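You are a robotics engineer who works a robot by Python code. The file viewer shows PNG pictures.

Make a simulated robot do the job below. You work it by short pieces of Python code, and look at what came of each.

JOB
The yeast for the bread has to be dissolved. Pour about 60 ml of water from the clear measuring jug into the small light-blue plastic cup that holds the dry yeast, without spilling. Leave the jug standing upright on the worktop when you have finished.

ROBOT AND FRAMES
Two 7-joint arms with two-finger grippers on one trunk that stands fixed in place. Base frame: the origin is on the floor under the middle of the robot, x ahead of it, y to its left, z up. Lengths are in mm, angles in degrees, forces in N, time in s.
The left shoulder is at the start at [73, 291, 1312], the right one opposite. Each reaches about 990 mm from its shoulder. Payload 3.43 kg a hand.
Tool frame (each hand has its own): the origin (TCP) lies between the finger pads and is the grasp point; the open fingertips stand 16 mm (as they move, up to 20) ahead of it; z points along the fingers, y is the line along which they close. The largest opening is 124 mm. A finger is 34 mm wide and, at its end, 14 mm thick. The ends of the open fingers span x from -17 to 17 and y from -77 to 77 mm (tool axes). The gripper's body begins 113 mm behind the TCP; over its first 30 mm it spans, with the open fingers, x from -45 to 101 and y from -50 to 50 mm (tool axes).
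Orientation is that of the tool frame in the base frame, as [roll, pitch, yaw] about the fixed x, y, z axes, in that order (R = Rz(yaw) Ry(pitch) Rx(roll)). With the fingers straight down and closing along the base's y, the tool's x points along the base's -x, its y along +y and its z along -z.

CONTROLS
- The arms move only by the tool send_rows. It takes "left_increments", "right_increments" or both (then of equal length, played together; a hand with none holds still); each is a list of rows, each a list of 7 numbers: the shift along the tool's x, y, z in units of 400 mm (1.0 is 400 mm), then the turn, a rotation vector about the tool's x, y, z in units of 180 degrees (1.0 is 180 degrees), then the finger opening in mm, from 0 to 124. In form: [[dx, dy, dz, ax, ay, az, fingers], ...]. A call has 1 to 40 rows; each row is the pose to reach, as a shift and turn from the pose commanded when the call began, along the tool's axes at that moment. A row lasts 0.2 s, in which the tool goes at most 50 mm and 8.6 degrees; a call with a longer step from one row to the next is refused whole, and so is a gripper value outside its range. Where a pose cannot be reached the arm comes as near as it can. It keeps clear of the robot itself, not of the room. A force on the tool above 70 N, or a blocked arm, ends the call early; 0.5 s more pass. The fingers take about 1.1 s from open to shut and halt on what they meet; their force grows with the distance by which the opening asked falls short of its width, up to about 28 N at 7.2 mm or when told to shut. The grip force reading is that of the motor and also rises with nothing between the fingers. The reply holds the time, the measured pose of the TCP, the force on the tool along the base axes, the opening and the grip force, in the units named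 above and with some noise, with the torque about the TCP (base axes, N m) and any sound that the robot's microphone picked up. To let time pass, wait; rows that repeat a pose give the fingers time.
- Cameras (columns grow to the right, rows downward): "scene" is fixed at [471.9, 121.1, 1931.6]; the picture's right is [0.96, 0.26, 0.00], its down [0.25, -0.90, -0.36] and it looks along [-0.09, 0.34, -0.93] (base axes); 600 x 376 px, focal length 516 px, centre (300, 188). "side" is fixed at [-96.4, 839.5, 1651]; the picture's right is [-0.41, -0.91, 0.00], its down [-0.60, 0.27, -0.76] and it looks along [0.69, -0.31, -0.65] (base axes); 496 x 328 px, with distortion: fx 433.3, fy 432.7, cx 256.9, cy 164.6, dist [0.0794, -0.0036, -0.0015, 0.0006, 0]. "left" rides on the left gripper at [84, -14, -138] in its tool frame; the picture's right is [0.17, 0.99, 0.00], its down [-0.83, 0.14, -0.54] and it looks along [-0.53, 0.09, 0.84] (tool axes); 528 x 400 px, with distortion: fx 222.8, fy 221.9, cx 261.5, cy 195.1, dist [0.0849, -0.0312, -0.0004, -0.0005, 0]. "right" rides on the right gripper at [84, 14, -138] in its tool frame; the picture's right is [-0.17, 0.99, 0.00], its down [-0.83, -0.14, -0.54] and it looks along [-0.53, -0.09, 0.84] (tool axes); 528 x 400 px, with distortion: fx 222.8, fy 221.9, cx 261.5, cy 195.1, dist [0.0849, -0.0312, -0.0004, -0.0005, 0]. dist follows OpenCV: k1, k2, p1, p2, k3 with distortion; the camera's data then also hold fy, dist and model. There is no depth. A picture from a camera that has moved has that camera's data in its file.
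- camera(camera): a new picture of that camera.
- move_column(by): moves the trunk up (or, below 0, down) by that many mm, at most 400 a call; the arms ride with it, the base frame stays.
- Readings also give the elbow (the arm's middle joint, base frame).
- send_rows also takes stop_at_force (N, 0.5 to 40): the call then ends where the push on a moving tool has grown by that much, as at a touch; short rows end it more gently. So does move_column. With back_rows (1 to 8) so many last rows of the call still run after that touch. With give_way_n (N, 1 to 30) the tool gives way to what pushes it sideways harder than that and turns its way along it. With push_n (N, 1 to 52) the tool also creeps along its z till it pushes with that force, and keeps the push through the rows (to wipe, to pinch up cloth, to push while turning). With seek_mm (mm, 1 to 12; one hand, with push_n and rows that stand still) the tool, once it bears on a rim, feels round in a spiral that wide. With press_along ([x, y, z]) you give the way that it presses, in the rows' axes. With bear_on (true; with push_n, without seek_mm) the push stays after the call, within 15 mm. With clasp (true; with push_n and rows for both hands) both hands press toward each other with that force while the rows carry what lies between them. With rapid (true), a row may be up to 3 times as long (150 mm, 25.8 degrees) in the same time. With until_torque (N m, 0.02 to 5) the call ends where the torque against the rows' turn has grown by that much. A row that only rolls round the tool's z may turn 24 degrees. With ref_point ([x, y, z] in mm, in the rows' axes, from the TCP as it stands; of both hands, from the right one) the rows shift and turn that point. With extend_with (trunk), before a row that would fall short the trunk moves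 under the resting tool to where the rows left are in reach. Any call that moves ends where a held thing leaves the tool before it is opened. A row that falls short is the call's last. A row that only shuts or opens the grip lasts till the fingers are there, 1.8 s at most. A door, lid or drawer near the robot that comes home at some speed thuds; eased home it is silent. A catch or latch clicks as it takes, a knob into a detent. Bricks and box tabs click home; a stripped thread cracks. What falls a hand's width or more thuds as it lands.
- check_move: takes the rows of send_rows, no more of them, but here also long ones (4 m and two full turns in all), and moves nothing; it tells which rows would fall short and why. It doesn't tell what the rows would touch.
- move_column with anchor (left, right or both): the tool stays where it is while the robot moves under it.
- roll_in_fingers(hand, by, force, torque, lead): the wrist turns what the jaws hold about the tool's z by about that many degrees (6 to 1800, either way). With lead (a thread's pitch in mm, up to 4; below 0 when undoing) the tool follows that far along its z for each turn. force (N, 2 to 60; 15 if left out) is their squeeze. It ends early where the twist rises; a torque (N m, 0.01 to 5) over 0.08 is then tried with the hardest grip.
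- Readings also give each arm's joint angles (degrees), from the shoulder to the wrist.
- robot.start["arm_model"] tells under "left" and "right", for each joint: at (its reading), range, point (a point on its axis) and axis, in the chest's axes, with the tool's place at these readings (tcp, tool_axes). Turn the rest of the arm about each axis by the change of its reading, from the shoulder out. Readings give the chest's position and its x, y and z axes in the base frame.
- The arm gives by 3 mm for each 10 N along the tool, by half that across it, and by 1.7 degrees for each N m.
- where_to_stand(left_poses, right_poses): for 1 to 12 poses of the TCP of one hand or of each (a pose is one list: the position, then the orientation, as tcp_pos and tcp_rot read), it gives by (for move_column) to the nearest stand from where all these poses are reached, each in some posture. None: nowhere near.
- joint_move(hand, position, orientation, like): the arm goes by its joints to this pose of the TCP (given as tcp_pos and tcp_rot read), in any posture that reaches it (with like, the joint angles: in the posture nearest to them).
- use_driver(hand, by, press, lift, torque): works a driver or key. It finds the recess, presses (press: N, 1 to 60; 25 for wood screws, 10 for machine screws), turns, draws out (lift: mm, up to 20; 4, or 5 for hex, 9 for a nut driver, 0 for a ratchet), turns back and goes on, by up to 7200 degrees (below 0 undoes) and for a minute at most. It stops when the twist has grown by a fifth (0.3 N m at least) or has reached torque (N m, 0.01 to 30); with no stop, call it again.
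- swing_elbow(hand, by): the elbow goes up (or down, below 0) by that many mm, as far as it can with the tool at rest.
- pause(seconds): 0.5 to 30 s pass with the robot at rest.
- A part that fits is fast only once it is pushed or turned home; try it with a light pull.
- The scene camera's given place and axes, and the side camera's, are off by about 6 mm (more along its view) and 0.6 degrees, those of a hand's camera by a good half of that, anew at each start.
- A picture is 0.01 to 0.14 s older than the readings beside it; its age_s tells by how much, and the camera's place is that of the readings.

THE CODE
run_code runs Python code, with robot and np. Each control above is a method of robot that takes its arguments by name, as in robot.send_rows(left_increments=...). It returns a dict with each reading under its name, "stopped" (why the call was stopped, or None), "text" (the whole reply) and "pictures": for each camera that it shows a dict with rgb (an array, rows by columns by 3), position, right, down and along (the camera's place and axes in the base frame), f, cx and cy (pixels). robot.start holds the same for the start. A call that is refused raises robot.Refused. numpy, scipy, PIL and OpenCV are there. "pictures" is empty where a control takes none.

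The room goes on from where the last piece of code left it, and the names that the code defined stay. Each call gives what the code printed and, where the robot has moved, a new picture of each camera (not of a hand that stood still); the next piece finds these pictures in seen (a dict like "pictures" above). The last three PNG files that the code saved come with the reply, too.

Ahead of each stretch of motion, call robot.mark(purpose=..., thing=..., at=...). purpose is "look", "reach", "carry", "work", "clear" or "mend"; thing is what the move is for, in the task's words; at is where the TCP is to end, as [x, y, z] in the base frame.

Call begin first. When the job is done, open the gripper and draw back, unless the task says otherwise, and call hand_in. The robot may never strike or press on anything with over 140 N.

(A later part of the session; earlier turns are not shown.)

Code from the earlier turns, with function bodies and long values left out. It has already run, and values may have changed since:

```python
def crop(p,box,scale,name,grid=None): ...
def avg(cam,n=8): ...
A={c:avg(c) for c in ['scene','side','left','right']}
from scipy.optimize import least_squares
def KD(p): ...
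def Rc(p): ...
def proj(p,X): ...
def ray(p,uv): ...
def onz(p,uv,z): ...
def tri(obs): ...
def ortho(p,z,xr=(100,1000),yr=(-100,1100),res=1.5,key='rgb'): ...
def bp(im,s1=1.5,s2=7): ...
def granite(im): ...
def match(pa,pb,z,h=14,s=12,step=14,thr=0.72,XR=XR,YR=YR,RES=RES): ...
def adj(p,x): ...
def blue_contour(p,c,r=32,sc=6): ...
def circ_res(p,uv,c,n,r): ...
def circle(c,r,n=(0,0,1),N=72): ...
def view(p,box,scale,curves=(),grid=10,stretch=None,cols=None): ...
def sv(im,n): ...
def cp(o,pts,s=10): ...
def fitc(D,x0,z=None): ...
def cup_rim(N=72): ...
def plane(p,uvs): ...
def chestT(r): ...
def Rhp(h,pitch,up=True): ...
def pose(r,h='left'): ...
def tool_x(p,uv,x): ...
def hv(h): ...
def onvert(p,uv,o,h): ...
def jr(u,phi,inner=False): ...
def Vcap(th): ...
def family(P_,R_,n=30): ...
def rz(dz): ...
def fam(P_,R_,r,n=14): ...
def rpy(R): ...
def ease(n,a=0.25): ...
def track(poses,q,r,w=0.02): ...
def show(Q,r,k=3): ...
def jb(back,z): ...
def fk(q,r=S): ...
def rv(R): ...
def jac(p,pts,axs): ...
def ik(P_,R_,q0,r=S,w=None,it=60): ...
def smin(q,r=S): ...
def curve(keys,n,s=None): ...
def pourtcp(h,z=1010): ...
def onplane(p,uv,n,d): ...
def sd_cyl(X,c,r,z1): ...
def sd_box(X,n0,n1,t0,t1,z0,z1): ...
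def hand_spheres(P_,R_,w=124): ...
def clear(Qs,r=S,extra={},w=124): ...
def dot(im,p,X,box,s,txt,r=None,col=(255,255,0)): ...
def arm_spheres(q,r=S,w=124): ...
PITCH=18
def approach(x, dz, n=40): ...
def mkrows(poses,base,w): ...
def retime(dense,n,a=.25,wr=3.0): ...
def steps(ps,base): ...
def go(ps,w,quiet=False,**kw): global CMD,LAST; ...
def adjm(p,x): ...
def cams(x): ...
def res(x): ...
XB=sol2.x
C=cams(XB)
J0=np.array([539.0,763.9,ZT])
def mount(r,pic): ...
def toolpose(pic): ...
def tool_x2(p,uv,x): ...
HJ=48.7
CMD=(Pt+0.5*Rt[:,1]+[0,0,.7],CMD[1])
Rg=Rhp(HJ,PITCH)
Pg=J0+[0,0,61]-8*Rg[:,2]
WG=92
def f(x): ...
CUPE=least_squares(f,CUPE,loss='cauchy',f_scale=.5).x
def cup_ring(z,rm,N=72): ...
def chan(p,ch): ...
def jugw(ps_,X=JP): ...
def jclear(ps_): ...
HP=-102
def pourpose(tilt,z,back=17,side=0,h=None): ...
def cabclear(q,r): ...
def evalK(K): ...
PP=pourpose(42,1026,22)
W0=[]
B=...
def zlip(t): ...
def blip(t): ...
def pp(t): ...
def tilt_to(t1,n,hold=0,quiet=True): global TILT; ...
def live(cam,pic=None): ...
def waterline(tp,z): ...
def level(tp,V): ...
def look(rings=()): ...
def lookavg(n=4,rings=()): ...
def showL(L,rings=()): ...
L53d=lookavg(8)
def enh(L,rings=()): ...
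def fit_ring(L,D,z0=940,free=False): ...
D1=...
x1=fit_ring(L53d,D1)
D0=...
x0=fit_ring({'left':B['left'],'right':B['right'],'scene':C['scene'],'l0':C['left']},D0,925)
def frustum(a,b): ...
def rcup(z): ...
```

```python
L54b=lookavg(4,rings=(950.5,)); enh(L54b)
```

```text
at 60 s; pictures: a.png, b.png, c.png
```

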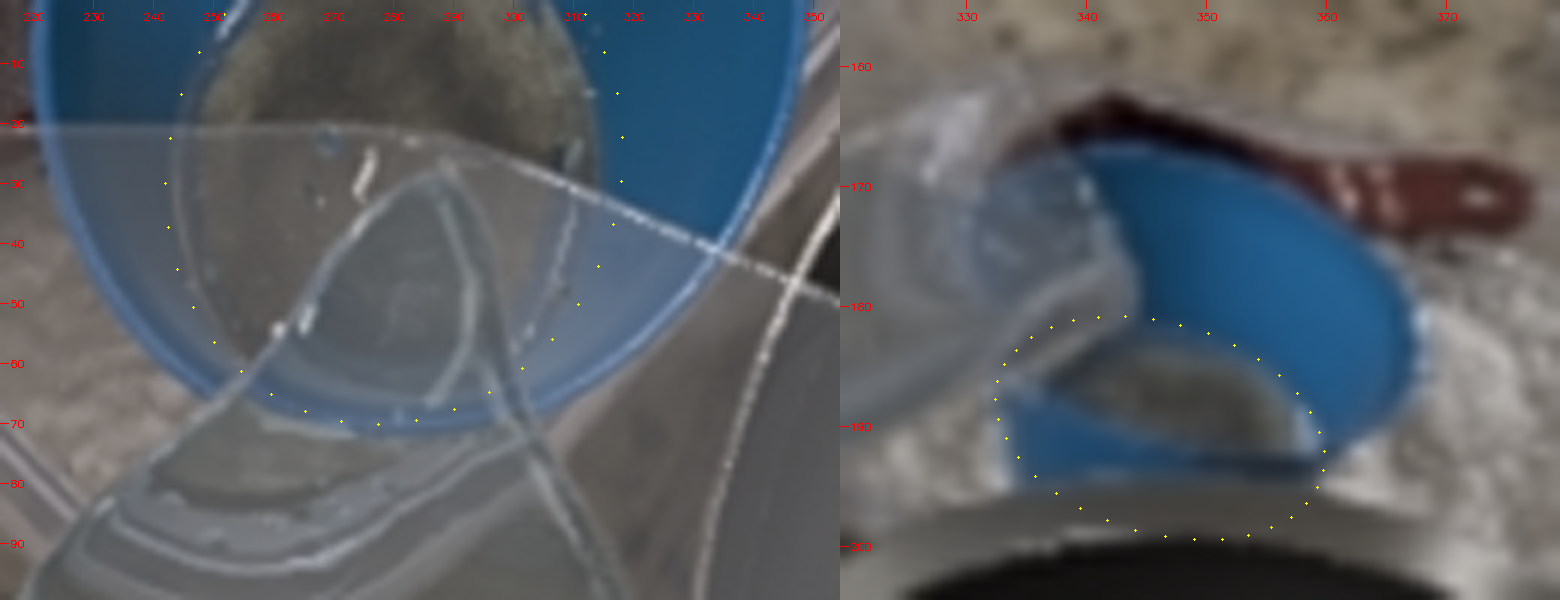

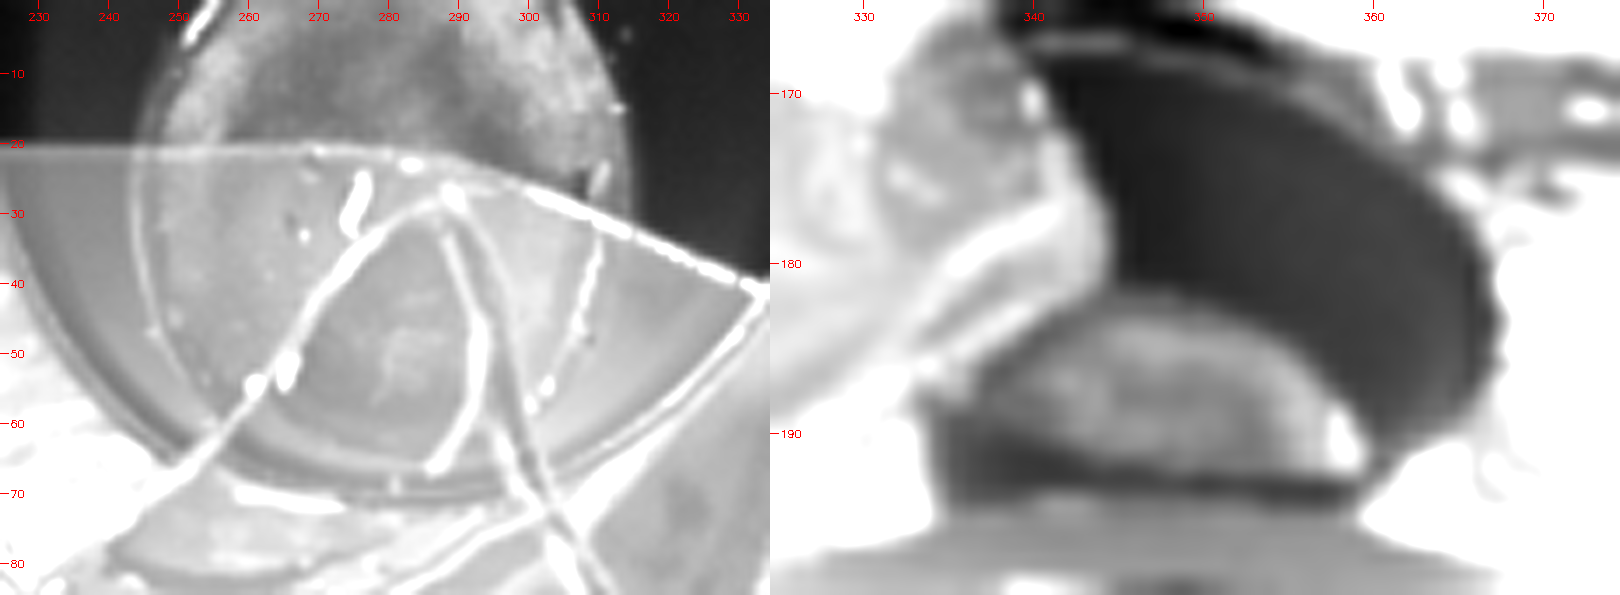

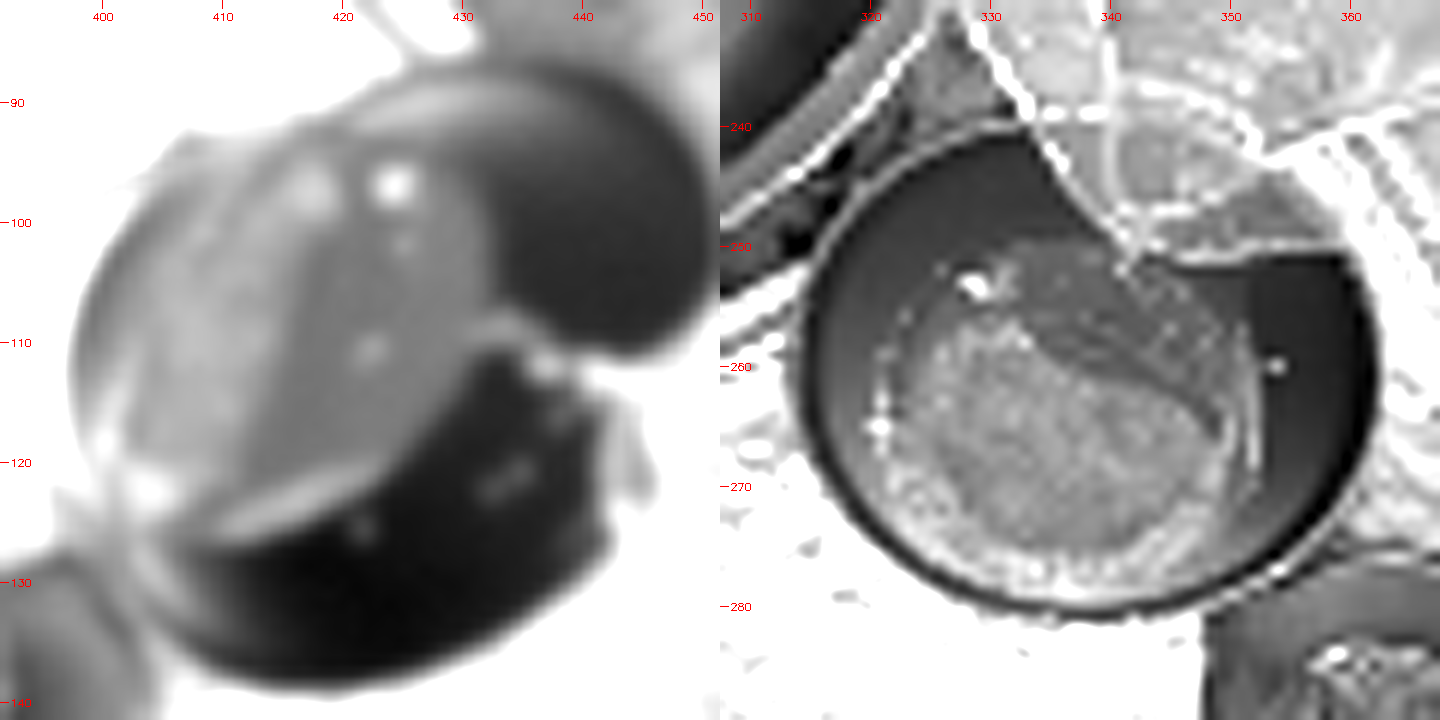

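```python
D2={'left':cp((225,0),[(190,25),(150,90),(133,170),(136,260),(158,340),(585,25),(620,100),(633,185),(600,310)],7),
    'side':cp((325,165),[(1130-770,287),(1200-770,302),(1270-770,335),(1330-770,385),(1367-770,450)],17),
    'right':cp((392,82),[(470,185),(495,240),(495,290),(460,390),(400,460),(310,520),(230,547)],12),
    'scene':cp((308,230),[(875-720,410),(890-720,335),(1050-720,238),(1200-720,285),(1255-720,350),(1266-720,430),(1240-720,520)],12)}
x2=fit_ring(L54b,D2,948); print(frustum(x0,x2),frustum(x1,x2))
L54c=lookavg(3,rings=(950.5,)); enh(L54c,[(x2[0],x2[1])])
```

```text
[949.    30.21   0.76  -1.08   1.02] rms 0.48
52.53524116759801 17.202240725612572
at 65 s; pictures: a.png, b.png, c.png
```

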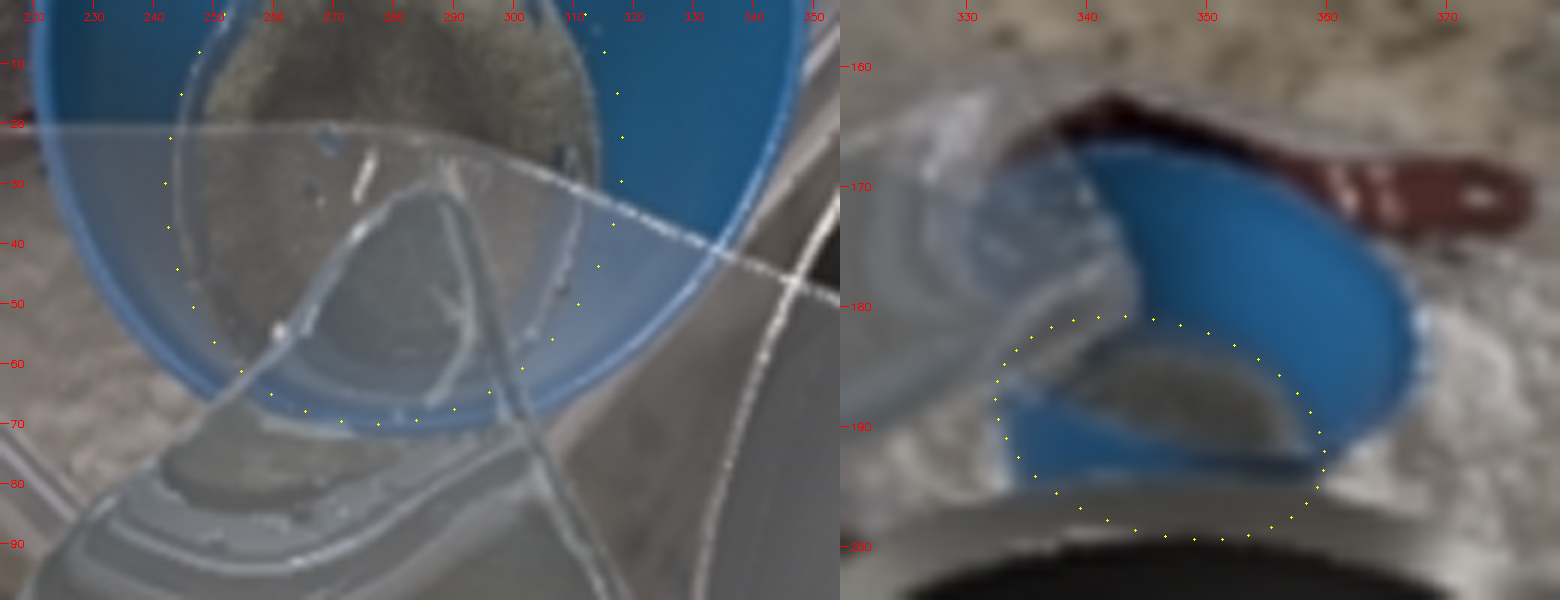

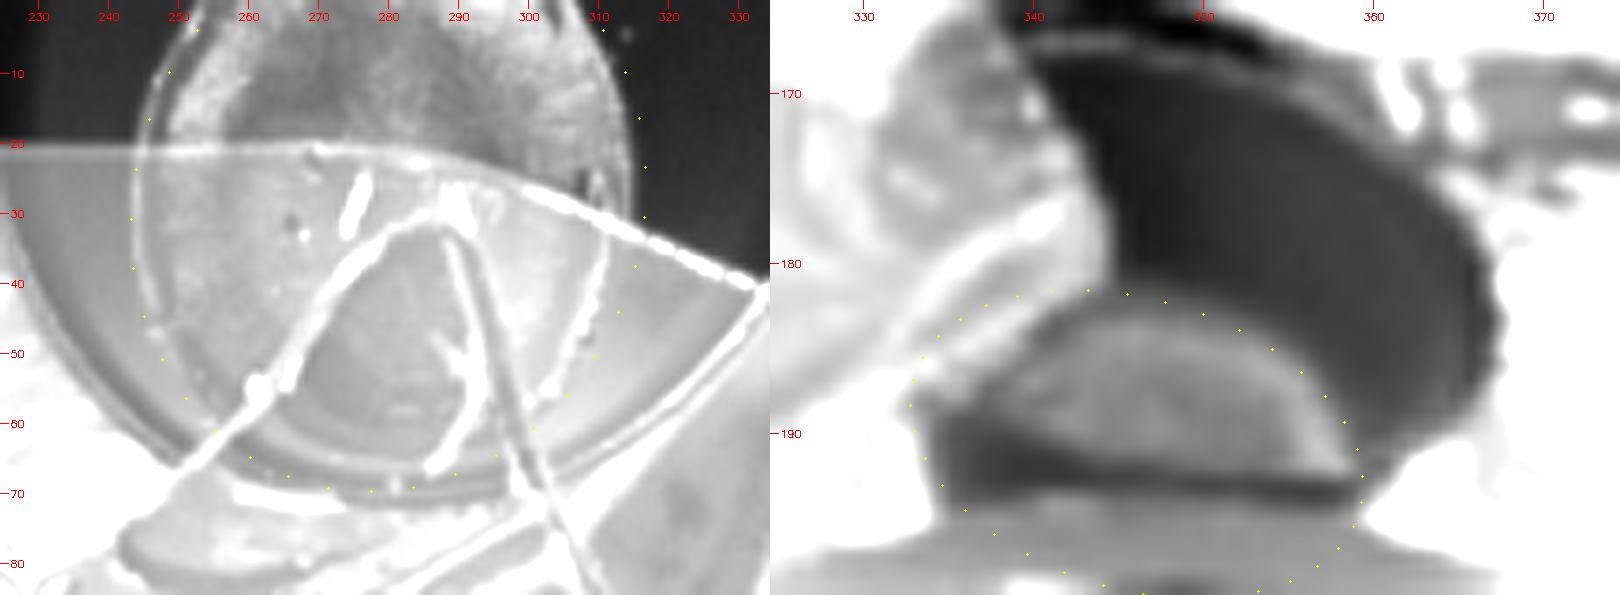

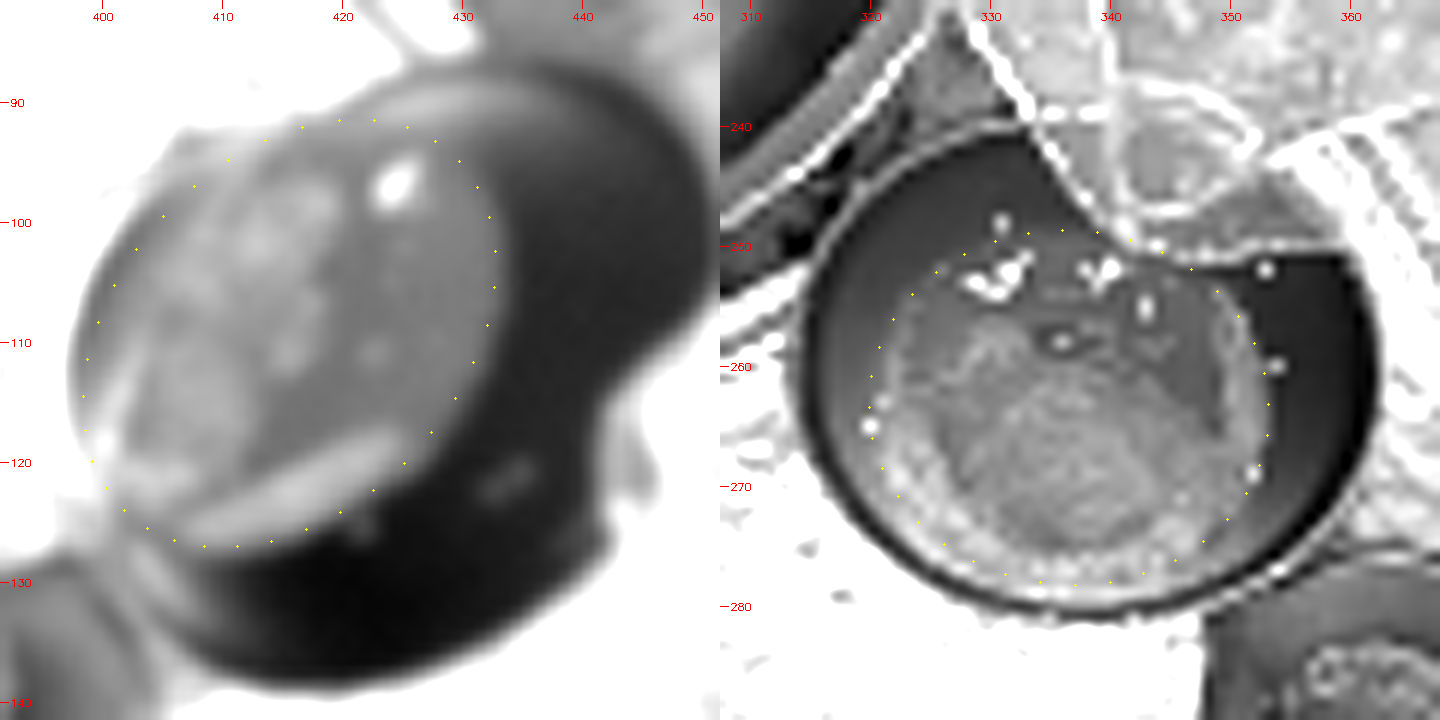

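```python
robot.mark(purpose='work',thing='tilt the jug back to end the pour',at=[float(a) for a in PP[0]])
tilt_to(42,12)
r=robot.pause(seconds=2.0); print(r['left_mean force'],W0)
L42=lookavg(8,rings=(950.5,)); enh(L42)
sv(np.hstack([view(B['left'],(180,0,360,300),3.5,grid=10,stretch=(40,170)),view(L42['left'],(180,0,360,300),3.5,grid=10,stretch=(40,170))]),'a.png')
```

```text
t 68.0 tilt 42 [179.9, -29.9, -102.0] [0.3, 0.5, -5.3] None []
[-0.21, -0.05, -5.53] [[-0.02, 0.12, -5.95], [-0.19, 0.08, -6.06]]
at 77 s; pictures: scene, left, side, b.png, c.png, a.png
```

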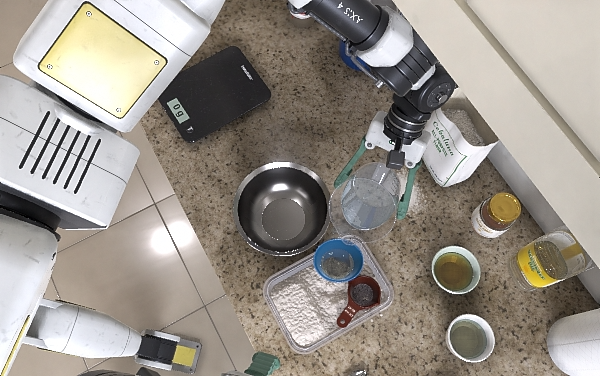

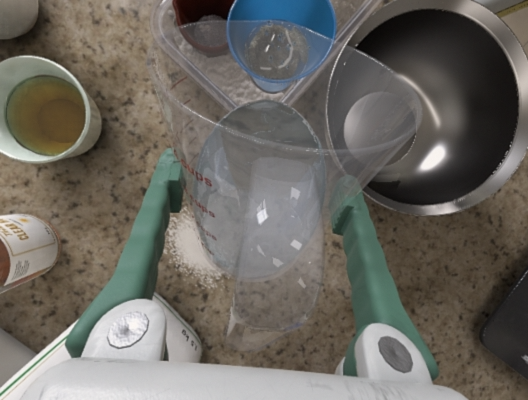

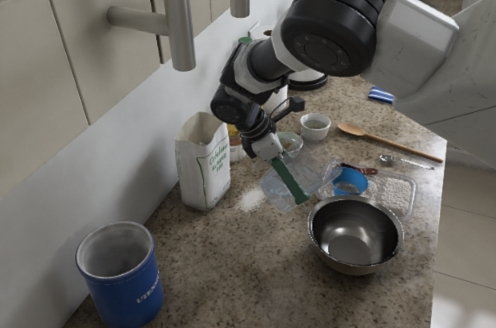

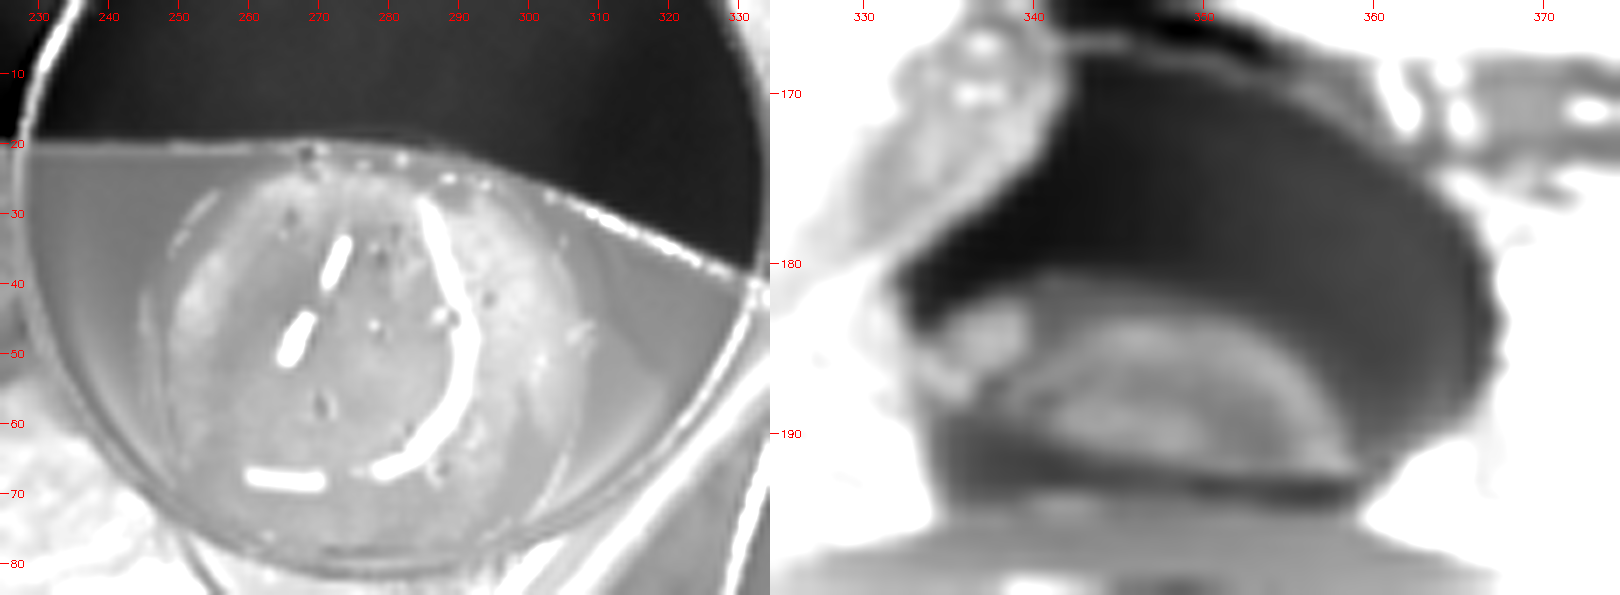

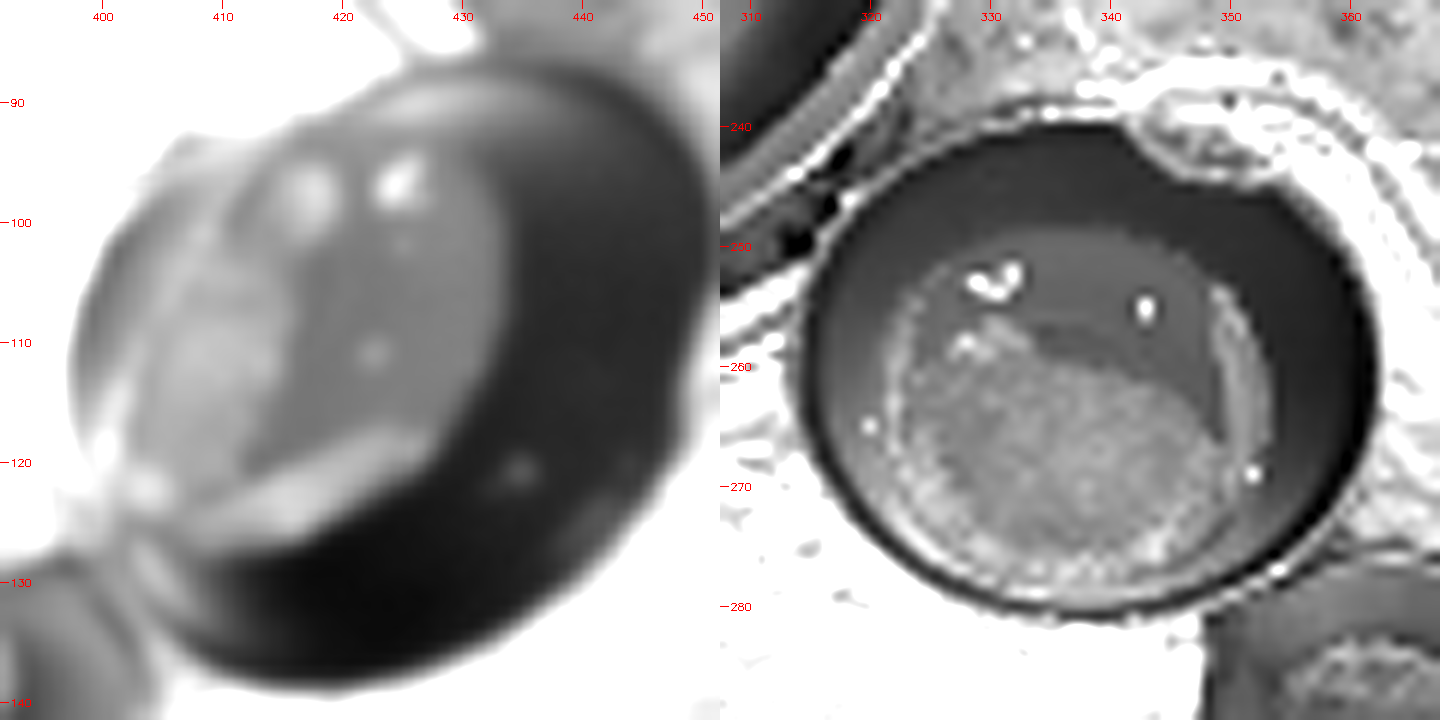

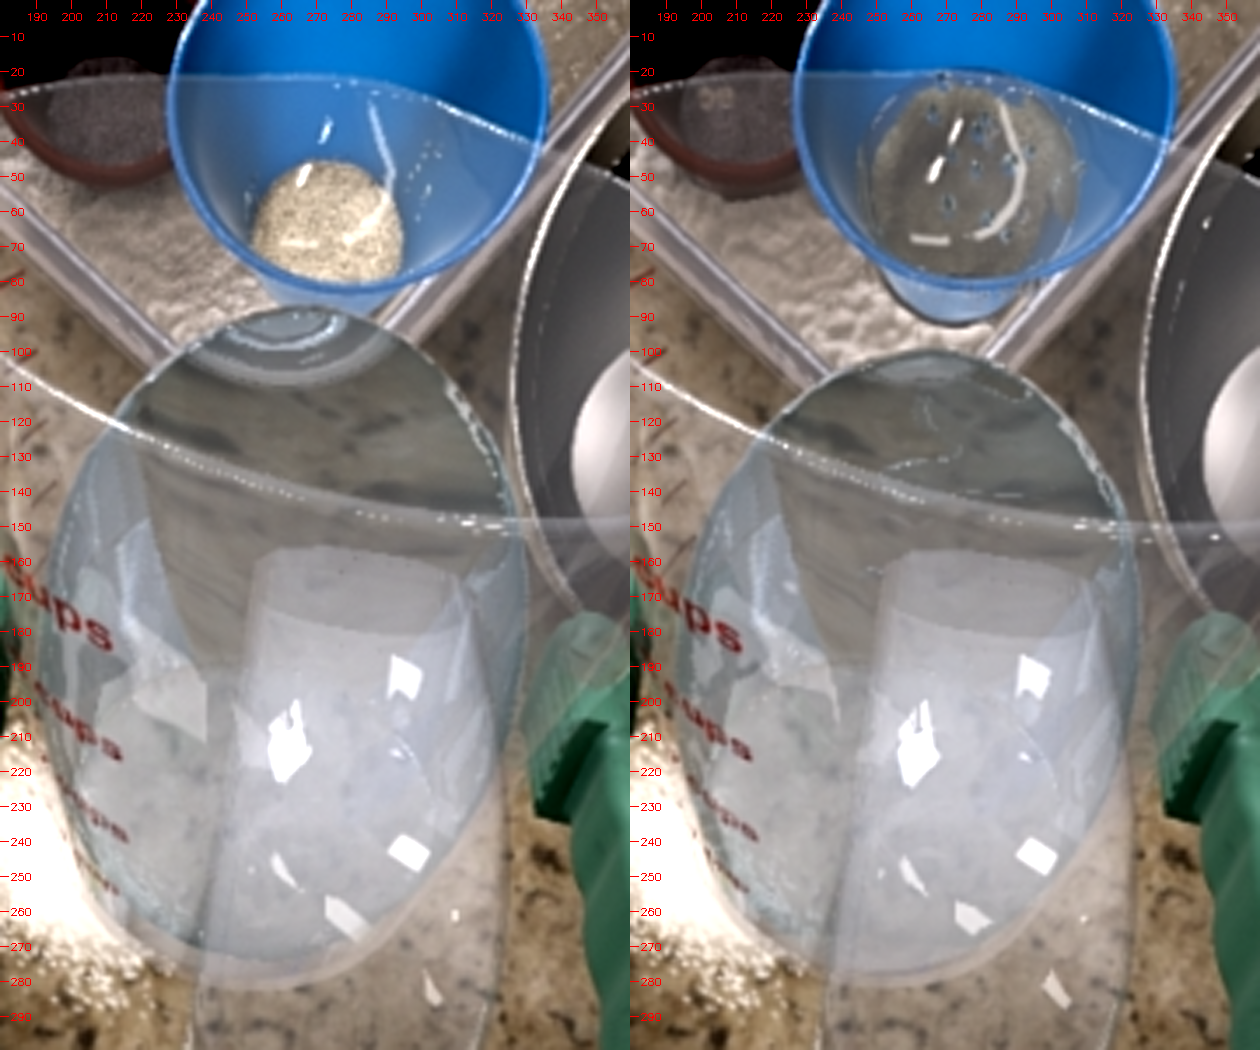

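```python
raw=robot.camera(camera='left')['pictures']['left']; tp=toolpose(raw); cam=adjm(raw,XB[12:18])
Vs=np.arange(340,520,10); vs=[proj(cam,waterline(tp,level(tp,V)))[:,1].min() for V in Vs]
pf=np.polyfit(vs,Vs,2); print('before, after',np.polyval(pf,[87,99.3]),np.polyval(pf,87)-np.polyval(pf,99.3))
D3={'left':cp((225,0),[(215,190),(172,245),(140,320),(147,420),(175,490),(370,131),(575,230),(608,320),(565,470)],7),
    'side':cp((325,165),[(980-770,280),(1070-770,265),(1180-770,288),(1270-770,330),(1340-770,410)],17),
    'right':cp((392,82),[(480,180),(506,240),(506,320),(470,400),(420,465),(310,538),(230,558)],12),
    'scene':cp((308,230),[(878-720,400),(895-720,315),(960-720,255),(1060-720,225),(1160-720,243),(1240-720,305),(1274-720,410),(1245-720,515)],12)}
x3=fit_ring(L42,D3,950); print('cup, above the dry yeast',frustum(x0,x3))
qn=np.array(LAST['left_joint angles']); print(qn,LAST['left_elbow'],LAST['chest position'])
PD=Pg-12*hv(HJ)   # set down 12 mm further from the wall
K3=[[*CMD[0],HP,PITCH+42],[509,533,1026,-81,47],[494,577,1029,-53,38],[481,613,1026,-24,31],[475,648,1019,3,25],[484,690,1011,29,20],[*jb(48,1001),46,18.3],[*(PD+[0,0,9]),HJ,PITCH]]
ps=retime(curve(K3,200),38,a=.22)
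Q=track(ps,qn,LAST); print(steps(ps,CMD),clear(Q,LAST,w=113),jclear(ps),min(cabclear(q,LAST) for q in Q)); show(Q,LAST,4)
print(robot.check_move(left_increments=mkrows(ps+[(PD,Rg)],CMD,WG))['text'])
```

```text
before, after [429.95 373.11] 56.83279426901311
[952.37  30.7    0.44  -0.45   1.06] rms 0.87
cup, above the dry yeast 61.33651230240163
[ -19.8  133.2    3.5   90.3  -19.7   54.7 -144.9] [283.4, 569.3, 1475.7] [56.0, -0.2, 1319.8]
(np.float64(12.458991835922529), np.float64(5.579175616835323)) {'top': 53, 'wall': 72, 'cab': 14, 'bag': 31, 'crock': 17, 'bowl': 23, 'scale': 93, 'cup': 91, 'jar': 189, 'knobs': 83, 'tub': 74} {'top': 8, 'wall': 19, 'bag': 19, 'crock': 30, 'bowl': 20, 'cup': 22, 'tub': 13} 12.659812172313632
[ -20.  133.    4.   90.  -20.   55. -145.    0.] tcp [ 516.  477. 1017.] el [ 285.  572. 1470.] j5 [ 499.  583. 1296.]
[ -19.  126.    4.   87.  -19.   59. -142.    0.] tcp [ 514.  501. 1021.] el [ 259.  600. 1449.] j5 [ 480.  628. 1285.]
[ -12.  113.    2.   85.  -21.   59. -135.    0.] tcp [ 507.  540. 1027.] el [ 192.  645. 1409.] j5 [ 424.  691. 1265.]
[  34.   99.  -34.   92.  -26.   47. -127.    0.] tcp [ 496.  571. 1029.] el [  94.  674. 1358.] j5 [ 343.  722. 1246.]
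[  51.  107.  -67.  102.    7.   32. -104.    0.] tcp [ 485.  599. 1028.] el [  50.  668. 1391.] j5 [ 254.  714. 1210.]
[ 55. 109. -81. 112.  23.   8. -95.   0.] tcp [ 478.  626. 1024.] el [  30.  664. 1399.] j5 [ 200.  683. 1181.]
[ 57. 107. -89. 119.  35. -17. -94.   0.] tcp [ 475.  655. 1018.] el [  33.  668. 1380.] j5 [ 180.  640. 1147.]
[ 60.  99. -90. 121.  44. -44. -97.   0.] tcp [ 484.  688. 1011.] el [  59.  676. 1333.] j5 [ 205.  601. 1109.]
[ 63.  89. -87. 115.  45. -64. -97.   0.] tcp [ 505.  725. 1002.] el [  98.  675. 1282.] j5 [ 266.  584. 1082.]
[ 65.  86. -86. 108.  38. -65. -90.   0.] tcp [525. 748. 983.] el [ 114.  672. 1264.] j5 [ 295.  597. 1068.]
[ 65.  85. -86. 108.  37. -65. -90.   0.] tcp [526. 749. 982.] el [ 115.  672. 1263.] j5 [ 296.  598. 1068.]
every row is in reach
at 81 s; pictures: scene, side
```

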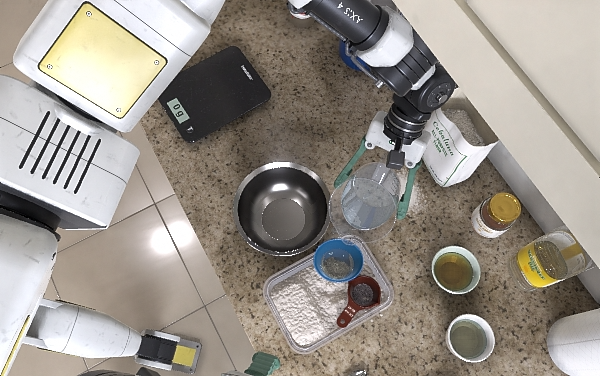

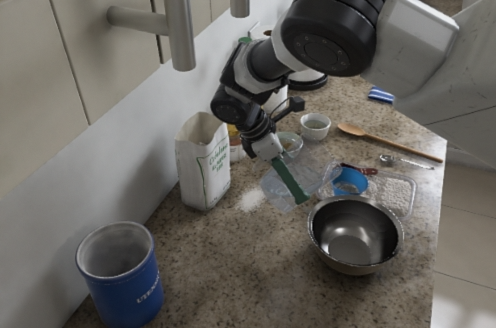

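```python
robot.mark(purpose='carry',thing='clear measuring jug',at=[float(a) for a in PD])
r=go(ps,WG)
Pm,Rm=pose(r)
if not r['stopped'] and np.linalg.norm(Pm-ps[-1][0])<5:
    dn=[(PD+[0,0,z],Rg) for z in (7,4.5,2.5,1,0,-1,-2,-3)]
    r=go(dn,WG,stop_at_force=3.5)
```

```text
time_s: 89.5
left_tcp_pos: [527.2, 751.4, 983.6]
left_tcp_rot: [-179.4, -72.0, 47.7]
left_ft_force: [0.0, 0.3, -5.2]
left_wrist_torque: [-0.04, 0.03, 0.01]
left_width: 113.2
left_gripper_force: 26.1
left_joint angles: [58.5, 85.5, -78.9, 107.4, 36.0, -64.3, -90.0]
left_elbow: [111.2, 677.5, 1261.9]
left joints allow a turn about the tool's z of: [80.0, -260.0]
trunk travel left (down, up): [-467.0, 124.0]
chest position: [55.3, 1.3, 1320.9]
chest axes: [[0.8978, -0.0002, -0.4404], [0.0, 1.0, -0.0005], [0.4404, 0.0004, 0.8978]]
stopped None pos err [1.14 2.23 2.08] rot err [ 0.12  0.14 -0.43]
time_s: 91.7
left_tcp_pos: [526.2, 749.9, 973.5]
left_tcp_rot: [-179.7, -72.4, 48.6]
left_ft_force: [-0.2, 0.0, -6.2]
left_wrist_torque: [-0.03, 0.01, 0.04]
left_width: 113.2
left_gripper_force: 25.6
left_joint angles: [57.9, 84.1, -79.5, 106.2, 39.3, -64.3, -92.0]
left_elbow: [114.2, 673.0, 1253.3]
left joints allow a turn about the tool's z of: [80.0, -270.0]
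trunk travel left (down, up): [-467.0, 124.0]
chest position: [55.4, 1.3, 1320.9]
chest axes: [[0.8978, -0.0002, -0.4405], [0.0, 1.0, -0.0005], [0.4405, 0.0004, 0.8978]]
stopped in row 7 (left hand): the force on the tool changed by as much as was asked; the commanded pose now lies on the row's line, as far along as the tool got
stopped stopped in row 7 (left hand): the force on the tool changed by as much as was asked; the commanded pose now lies on the row's line, as far along as the tool got pos err [0.14 0.73 3.98] rot err [ 0.36 -0.2   0.19]
at 92 s; pictures: scene, left, side
```

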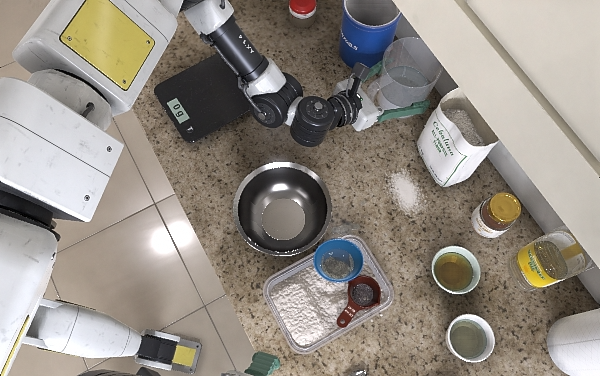

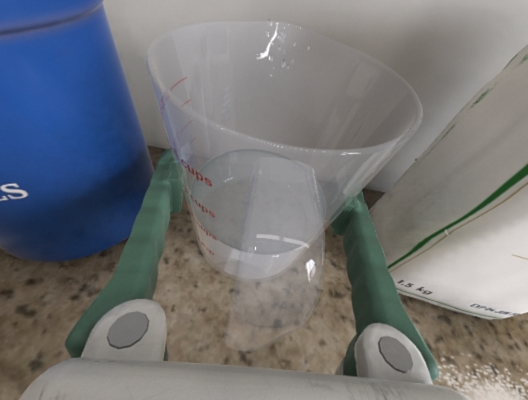

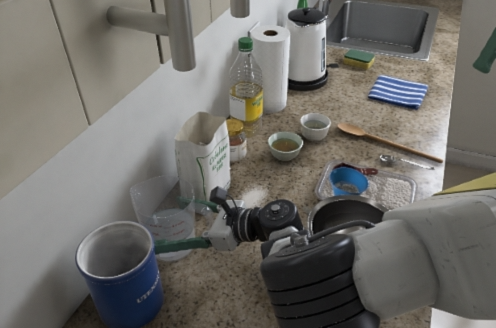

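```python
Pc=CMD[0]-[0,0,.7]; Rc_=CMD[1]
END=Pc-135*hv(HJ)+[0,0,110]
robot.mark(purpose='clear',thing='clear measuring jug',at=[float(a) for a in END])
r=go([(Pc,Rc_)]*4,[WG,112,124,124])
E=adjm(avg('left',6),XB[12:18])
J1=J0-12*hv(HJ); sh=J1-J0
sv(np.hstack([view(C['left3'],(170,120,350,300),4.5,stretch=(60,150)),view(E,(170,120,350,300),4.5,stretch=(60,150))]),'a.png')
```

```text
time_s: 94.0
left_tcp_pos: [527.5, 750.6, 973.3]
left_tcp_rot: [179.9, -72.4, 48.9]
left_ft_force: [-0.2, -0.6, -0.1]
left_mean force: [0.15, -0.06, -0.43]
left_wrist_torque: [0.01, 0.02, 0.01]
left_width: 123.9
left_gripper_force: 0.1
left_joint angles: [57.8, 83.9, -79.4, 105.9, 39.2, -64.2, -91.9]
left_elbow: [115.4, 670.7, 1252.3]
left joints allow a turn about the tool's z of: [80.0, -270.0]
trunk travel left (down, up): [-467.0, 124.0]
chest position: [53.2, 0.2, 1321.2]
chest axes: [[0.8979, 0.0, -0.4402], [0.0, 1.0, 0.0], [0.4402, 0.0, 0.8979]]
stopped None pos err [1.3 0.7 0.5] rot err [-0.08 -0.09 -0.08]
at 95 s; pictures: scene, left, side, a.png
```

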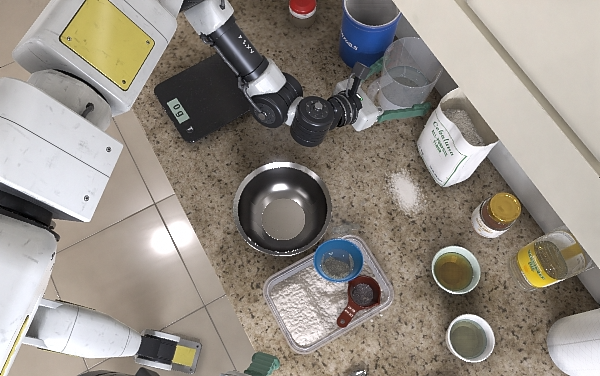

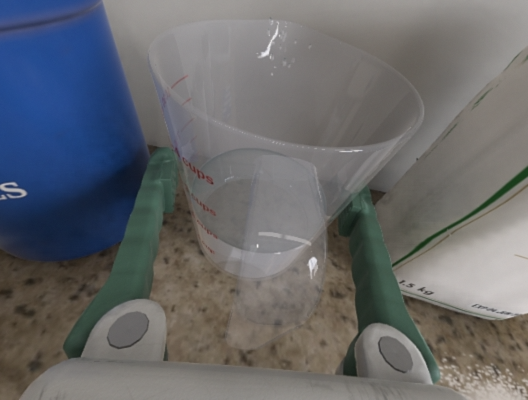

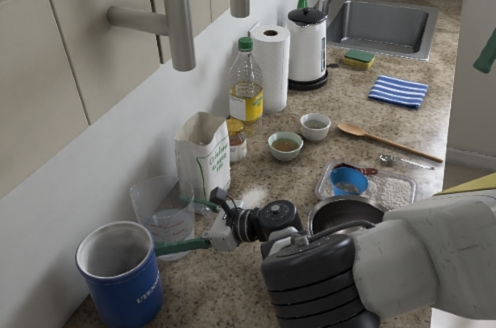

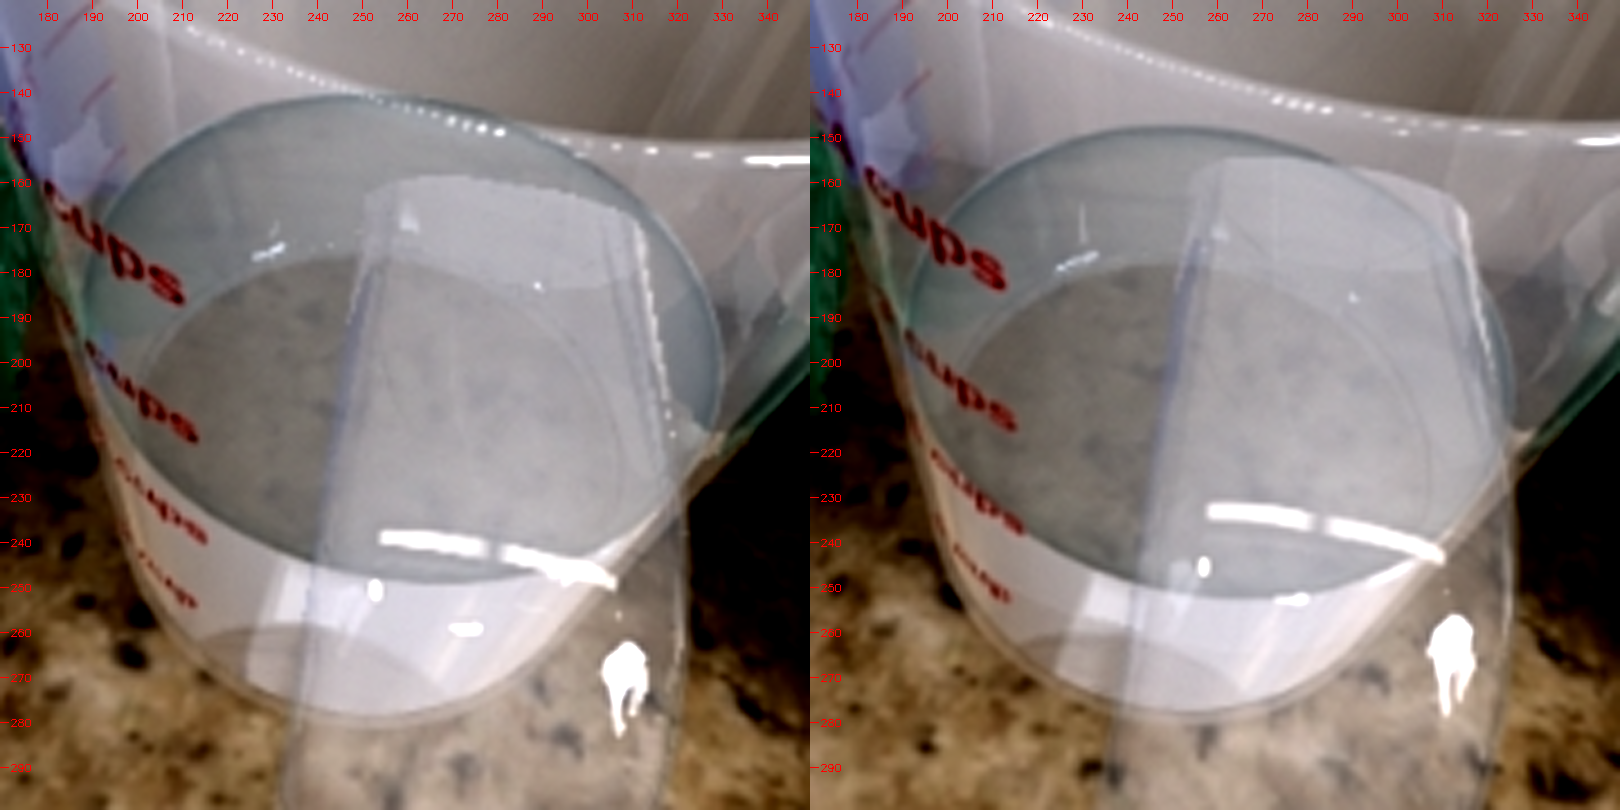

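```python
def bk(b,dz): return Pc-b*hv(HJ)+[0,0,dz]
K4=[[*Pc,48.7,17.7],[*bk(42,16),48.7,21],[*bk(90,56),46,28],[*END,40,37]]
ps=retime(curve(K4,100),14,a=.35)
Q=track(ps,np.array(LAST['left_joint angles']),LAST)
ex={'handle':lambda X:sd_cyl(X,J1-90*hv(HJ),15,1052)}
c=clear(Q,LAST); print(steps(ps,CMD),c,clear(Q[3:],LAST,ex)['handle'],abs(np.diff(Q[:,:7],axis=0)).max(0),Q[-1])
t=robot.check_move(left_increments=mkrows(ps,CMD,124))['text']; print(t)
if t.startswith('every') and min(c.values())>8 and Q[:,7].max()<2:
    robot.mark(purpose='clear',thing='clear measuring jug',at=[float(a) for a in END])
    r=go(ps,124)
    F={k:avg(k,6) for k in ('scene','right','left')}
    sv(np.hstack([view(A['scene'],(220,0,520,376),2.6,grid=None),view(F['scene'],(220,0,520,376),2.6,grid=None)]),'a.png')
    sv(np.hstack([view(A['scene'],(255,190,425,360),4.6,grid=None),view(F['scene'],(255,190,425,360),4.6,grid=None)]),'b.png')
    sv(np.hstack([view(A['right'],(330,40,528,190),4,grid=None),view(F['right'],(330,40,528,190),4,grid=None)]),'c.png')
```

```text
(np.float64(17.322168702019535), np.float64(2.450030652464918)) {'top': 45, 'wall': 74, 'cab': 166, 'bag': 28, 'crock': 11, 'bowl': 34, 'scale': 82, 'cup': 173, 'jar': 210, 'knobs': 153, 'tub': 169} 25 [ 5.5   3.49  3.02  3.98 20.61  4.1  14.97] [ 79.6  103.08 -62.14 137.58 -61.4  -51.48 -22.18   0.05]
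every row is in reach
time_s: 102.0
left_tcp_pos: [438.1, 651.0, 1086.7]
left_tcp_rot: [179.5, -52.7, 40.1]
left_ft_force: [0.8, -0.6, -0.1]
left_wrist_torque: [0.0, 0.01, 0.05]
left_width: 123.9
left_gripper_force: 0.1
left_joint angles: [78.7, 104.5, -61.5, 137.4, -59.0, -50.0, -23.9]
left_elbow: [27.3, 671.4, 1367.5]
left joints allow a turn about the tool's z of: [140.0, -190.0]
trunk travel left (down, up): [-467.0, 124.0]
chest position: [53.2, 0.3, 1320.9]
chest axes: [[0.8977, 0.0, -0.4405], [0.0, 1.0, -0.0001], [0.4405, 0.0001, 0.8977]]
stopped None pos err [1.   2.52 3.9 ] rot err [-0.42  0.04 -0.3 ]
at 106 s; pictures: scene, left, side, a.png, b.png, c.png
```

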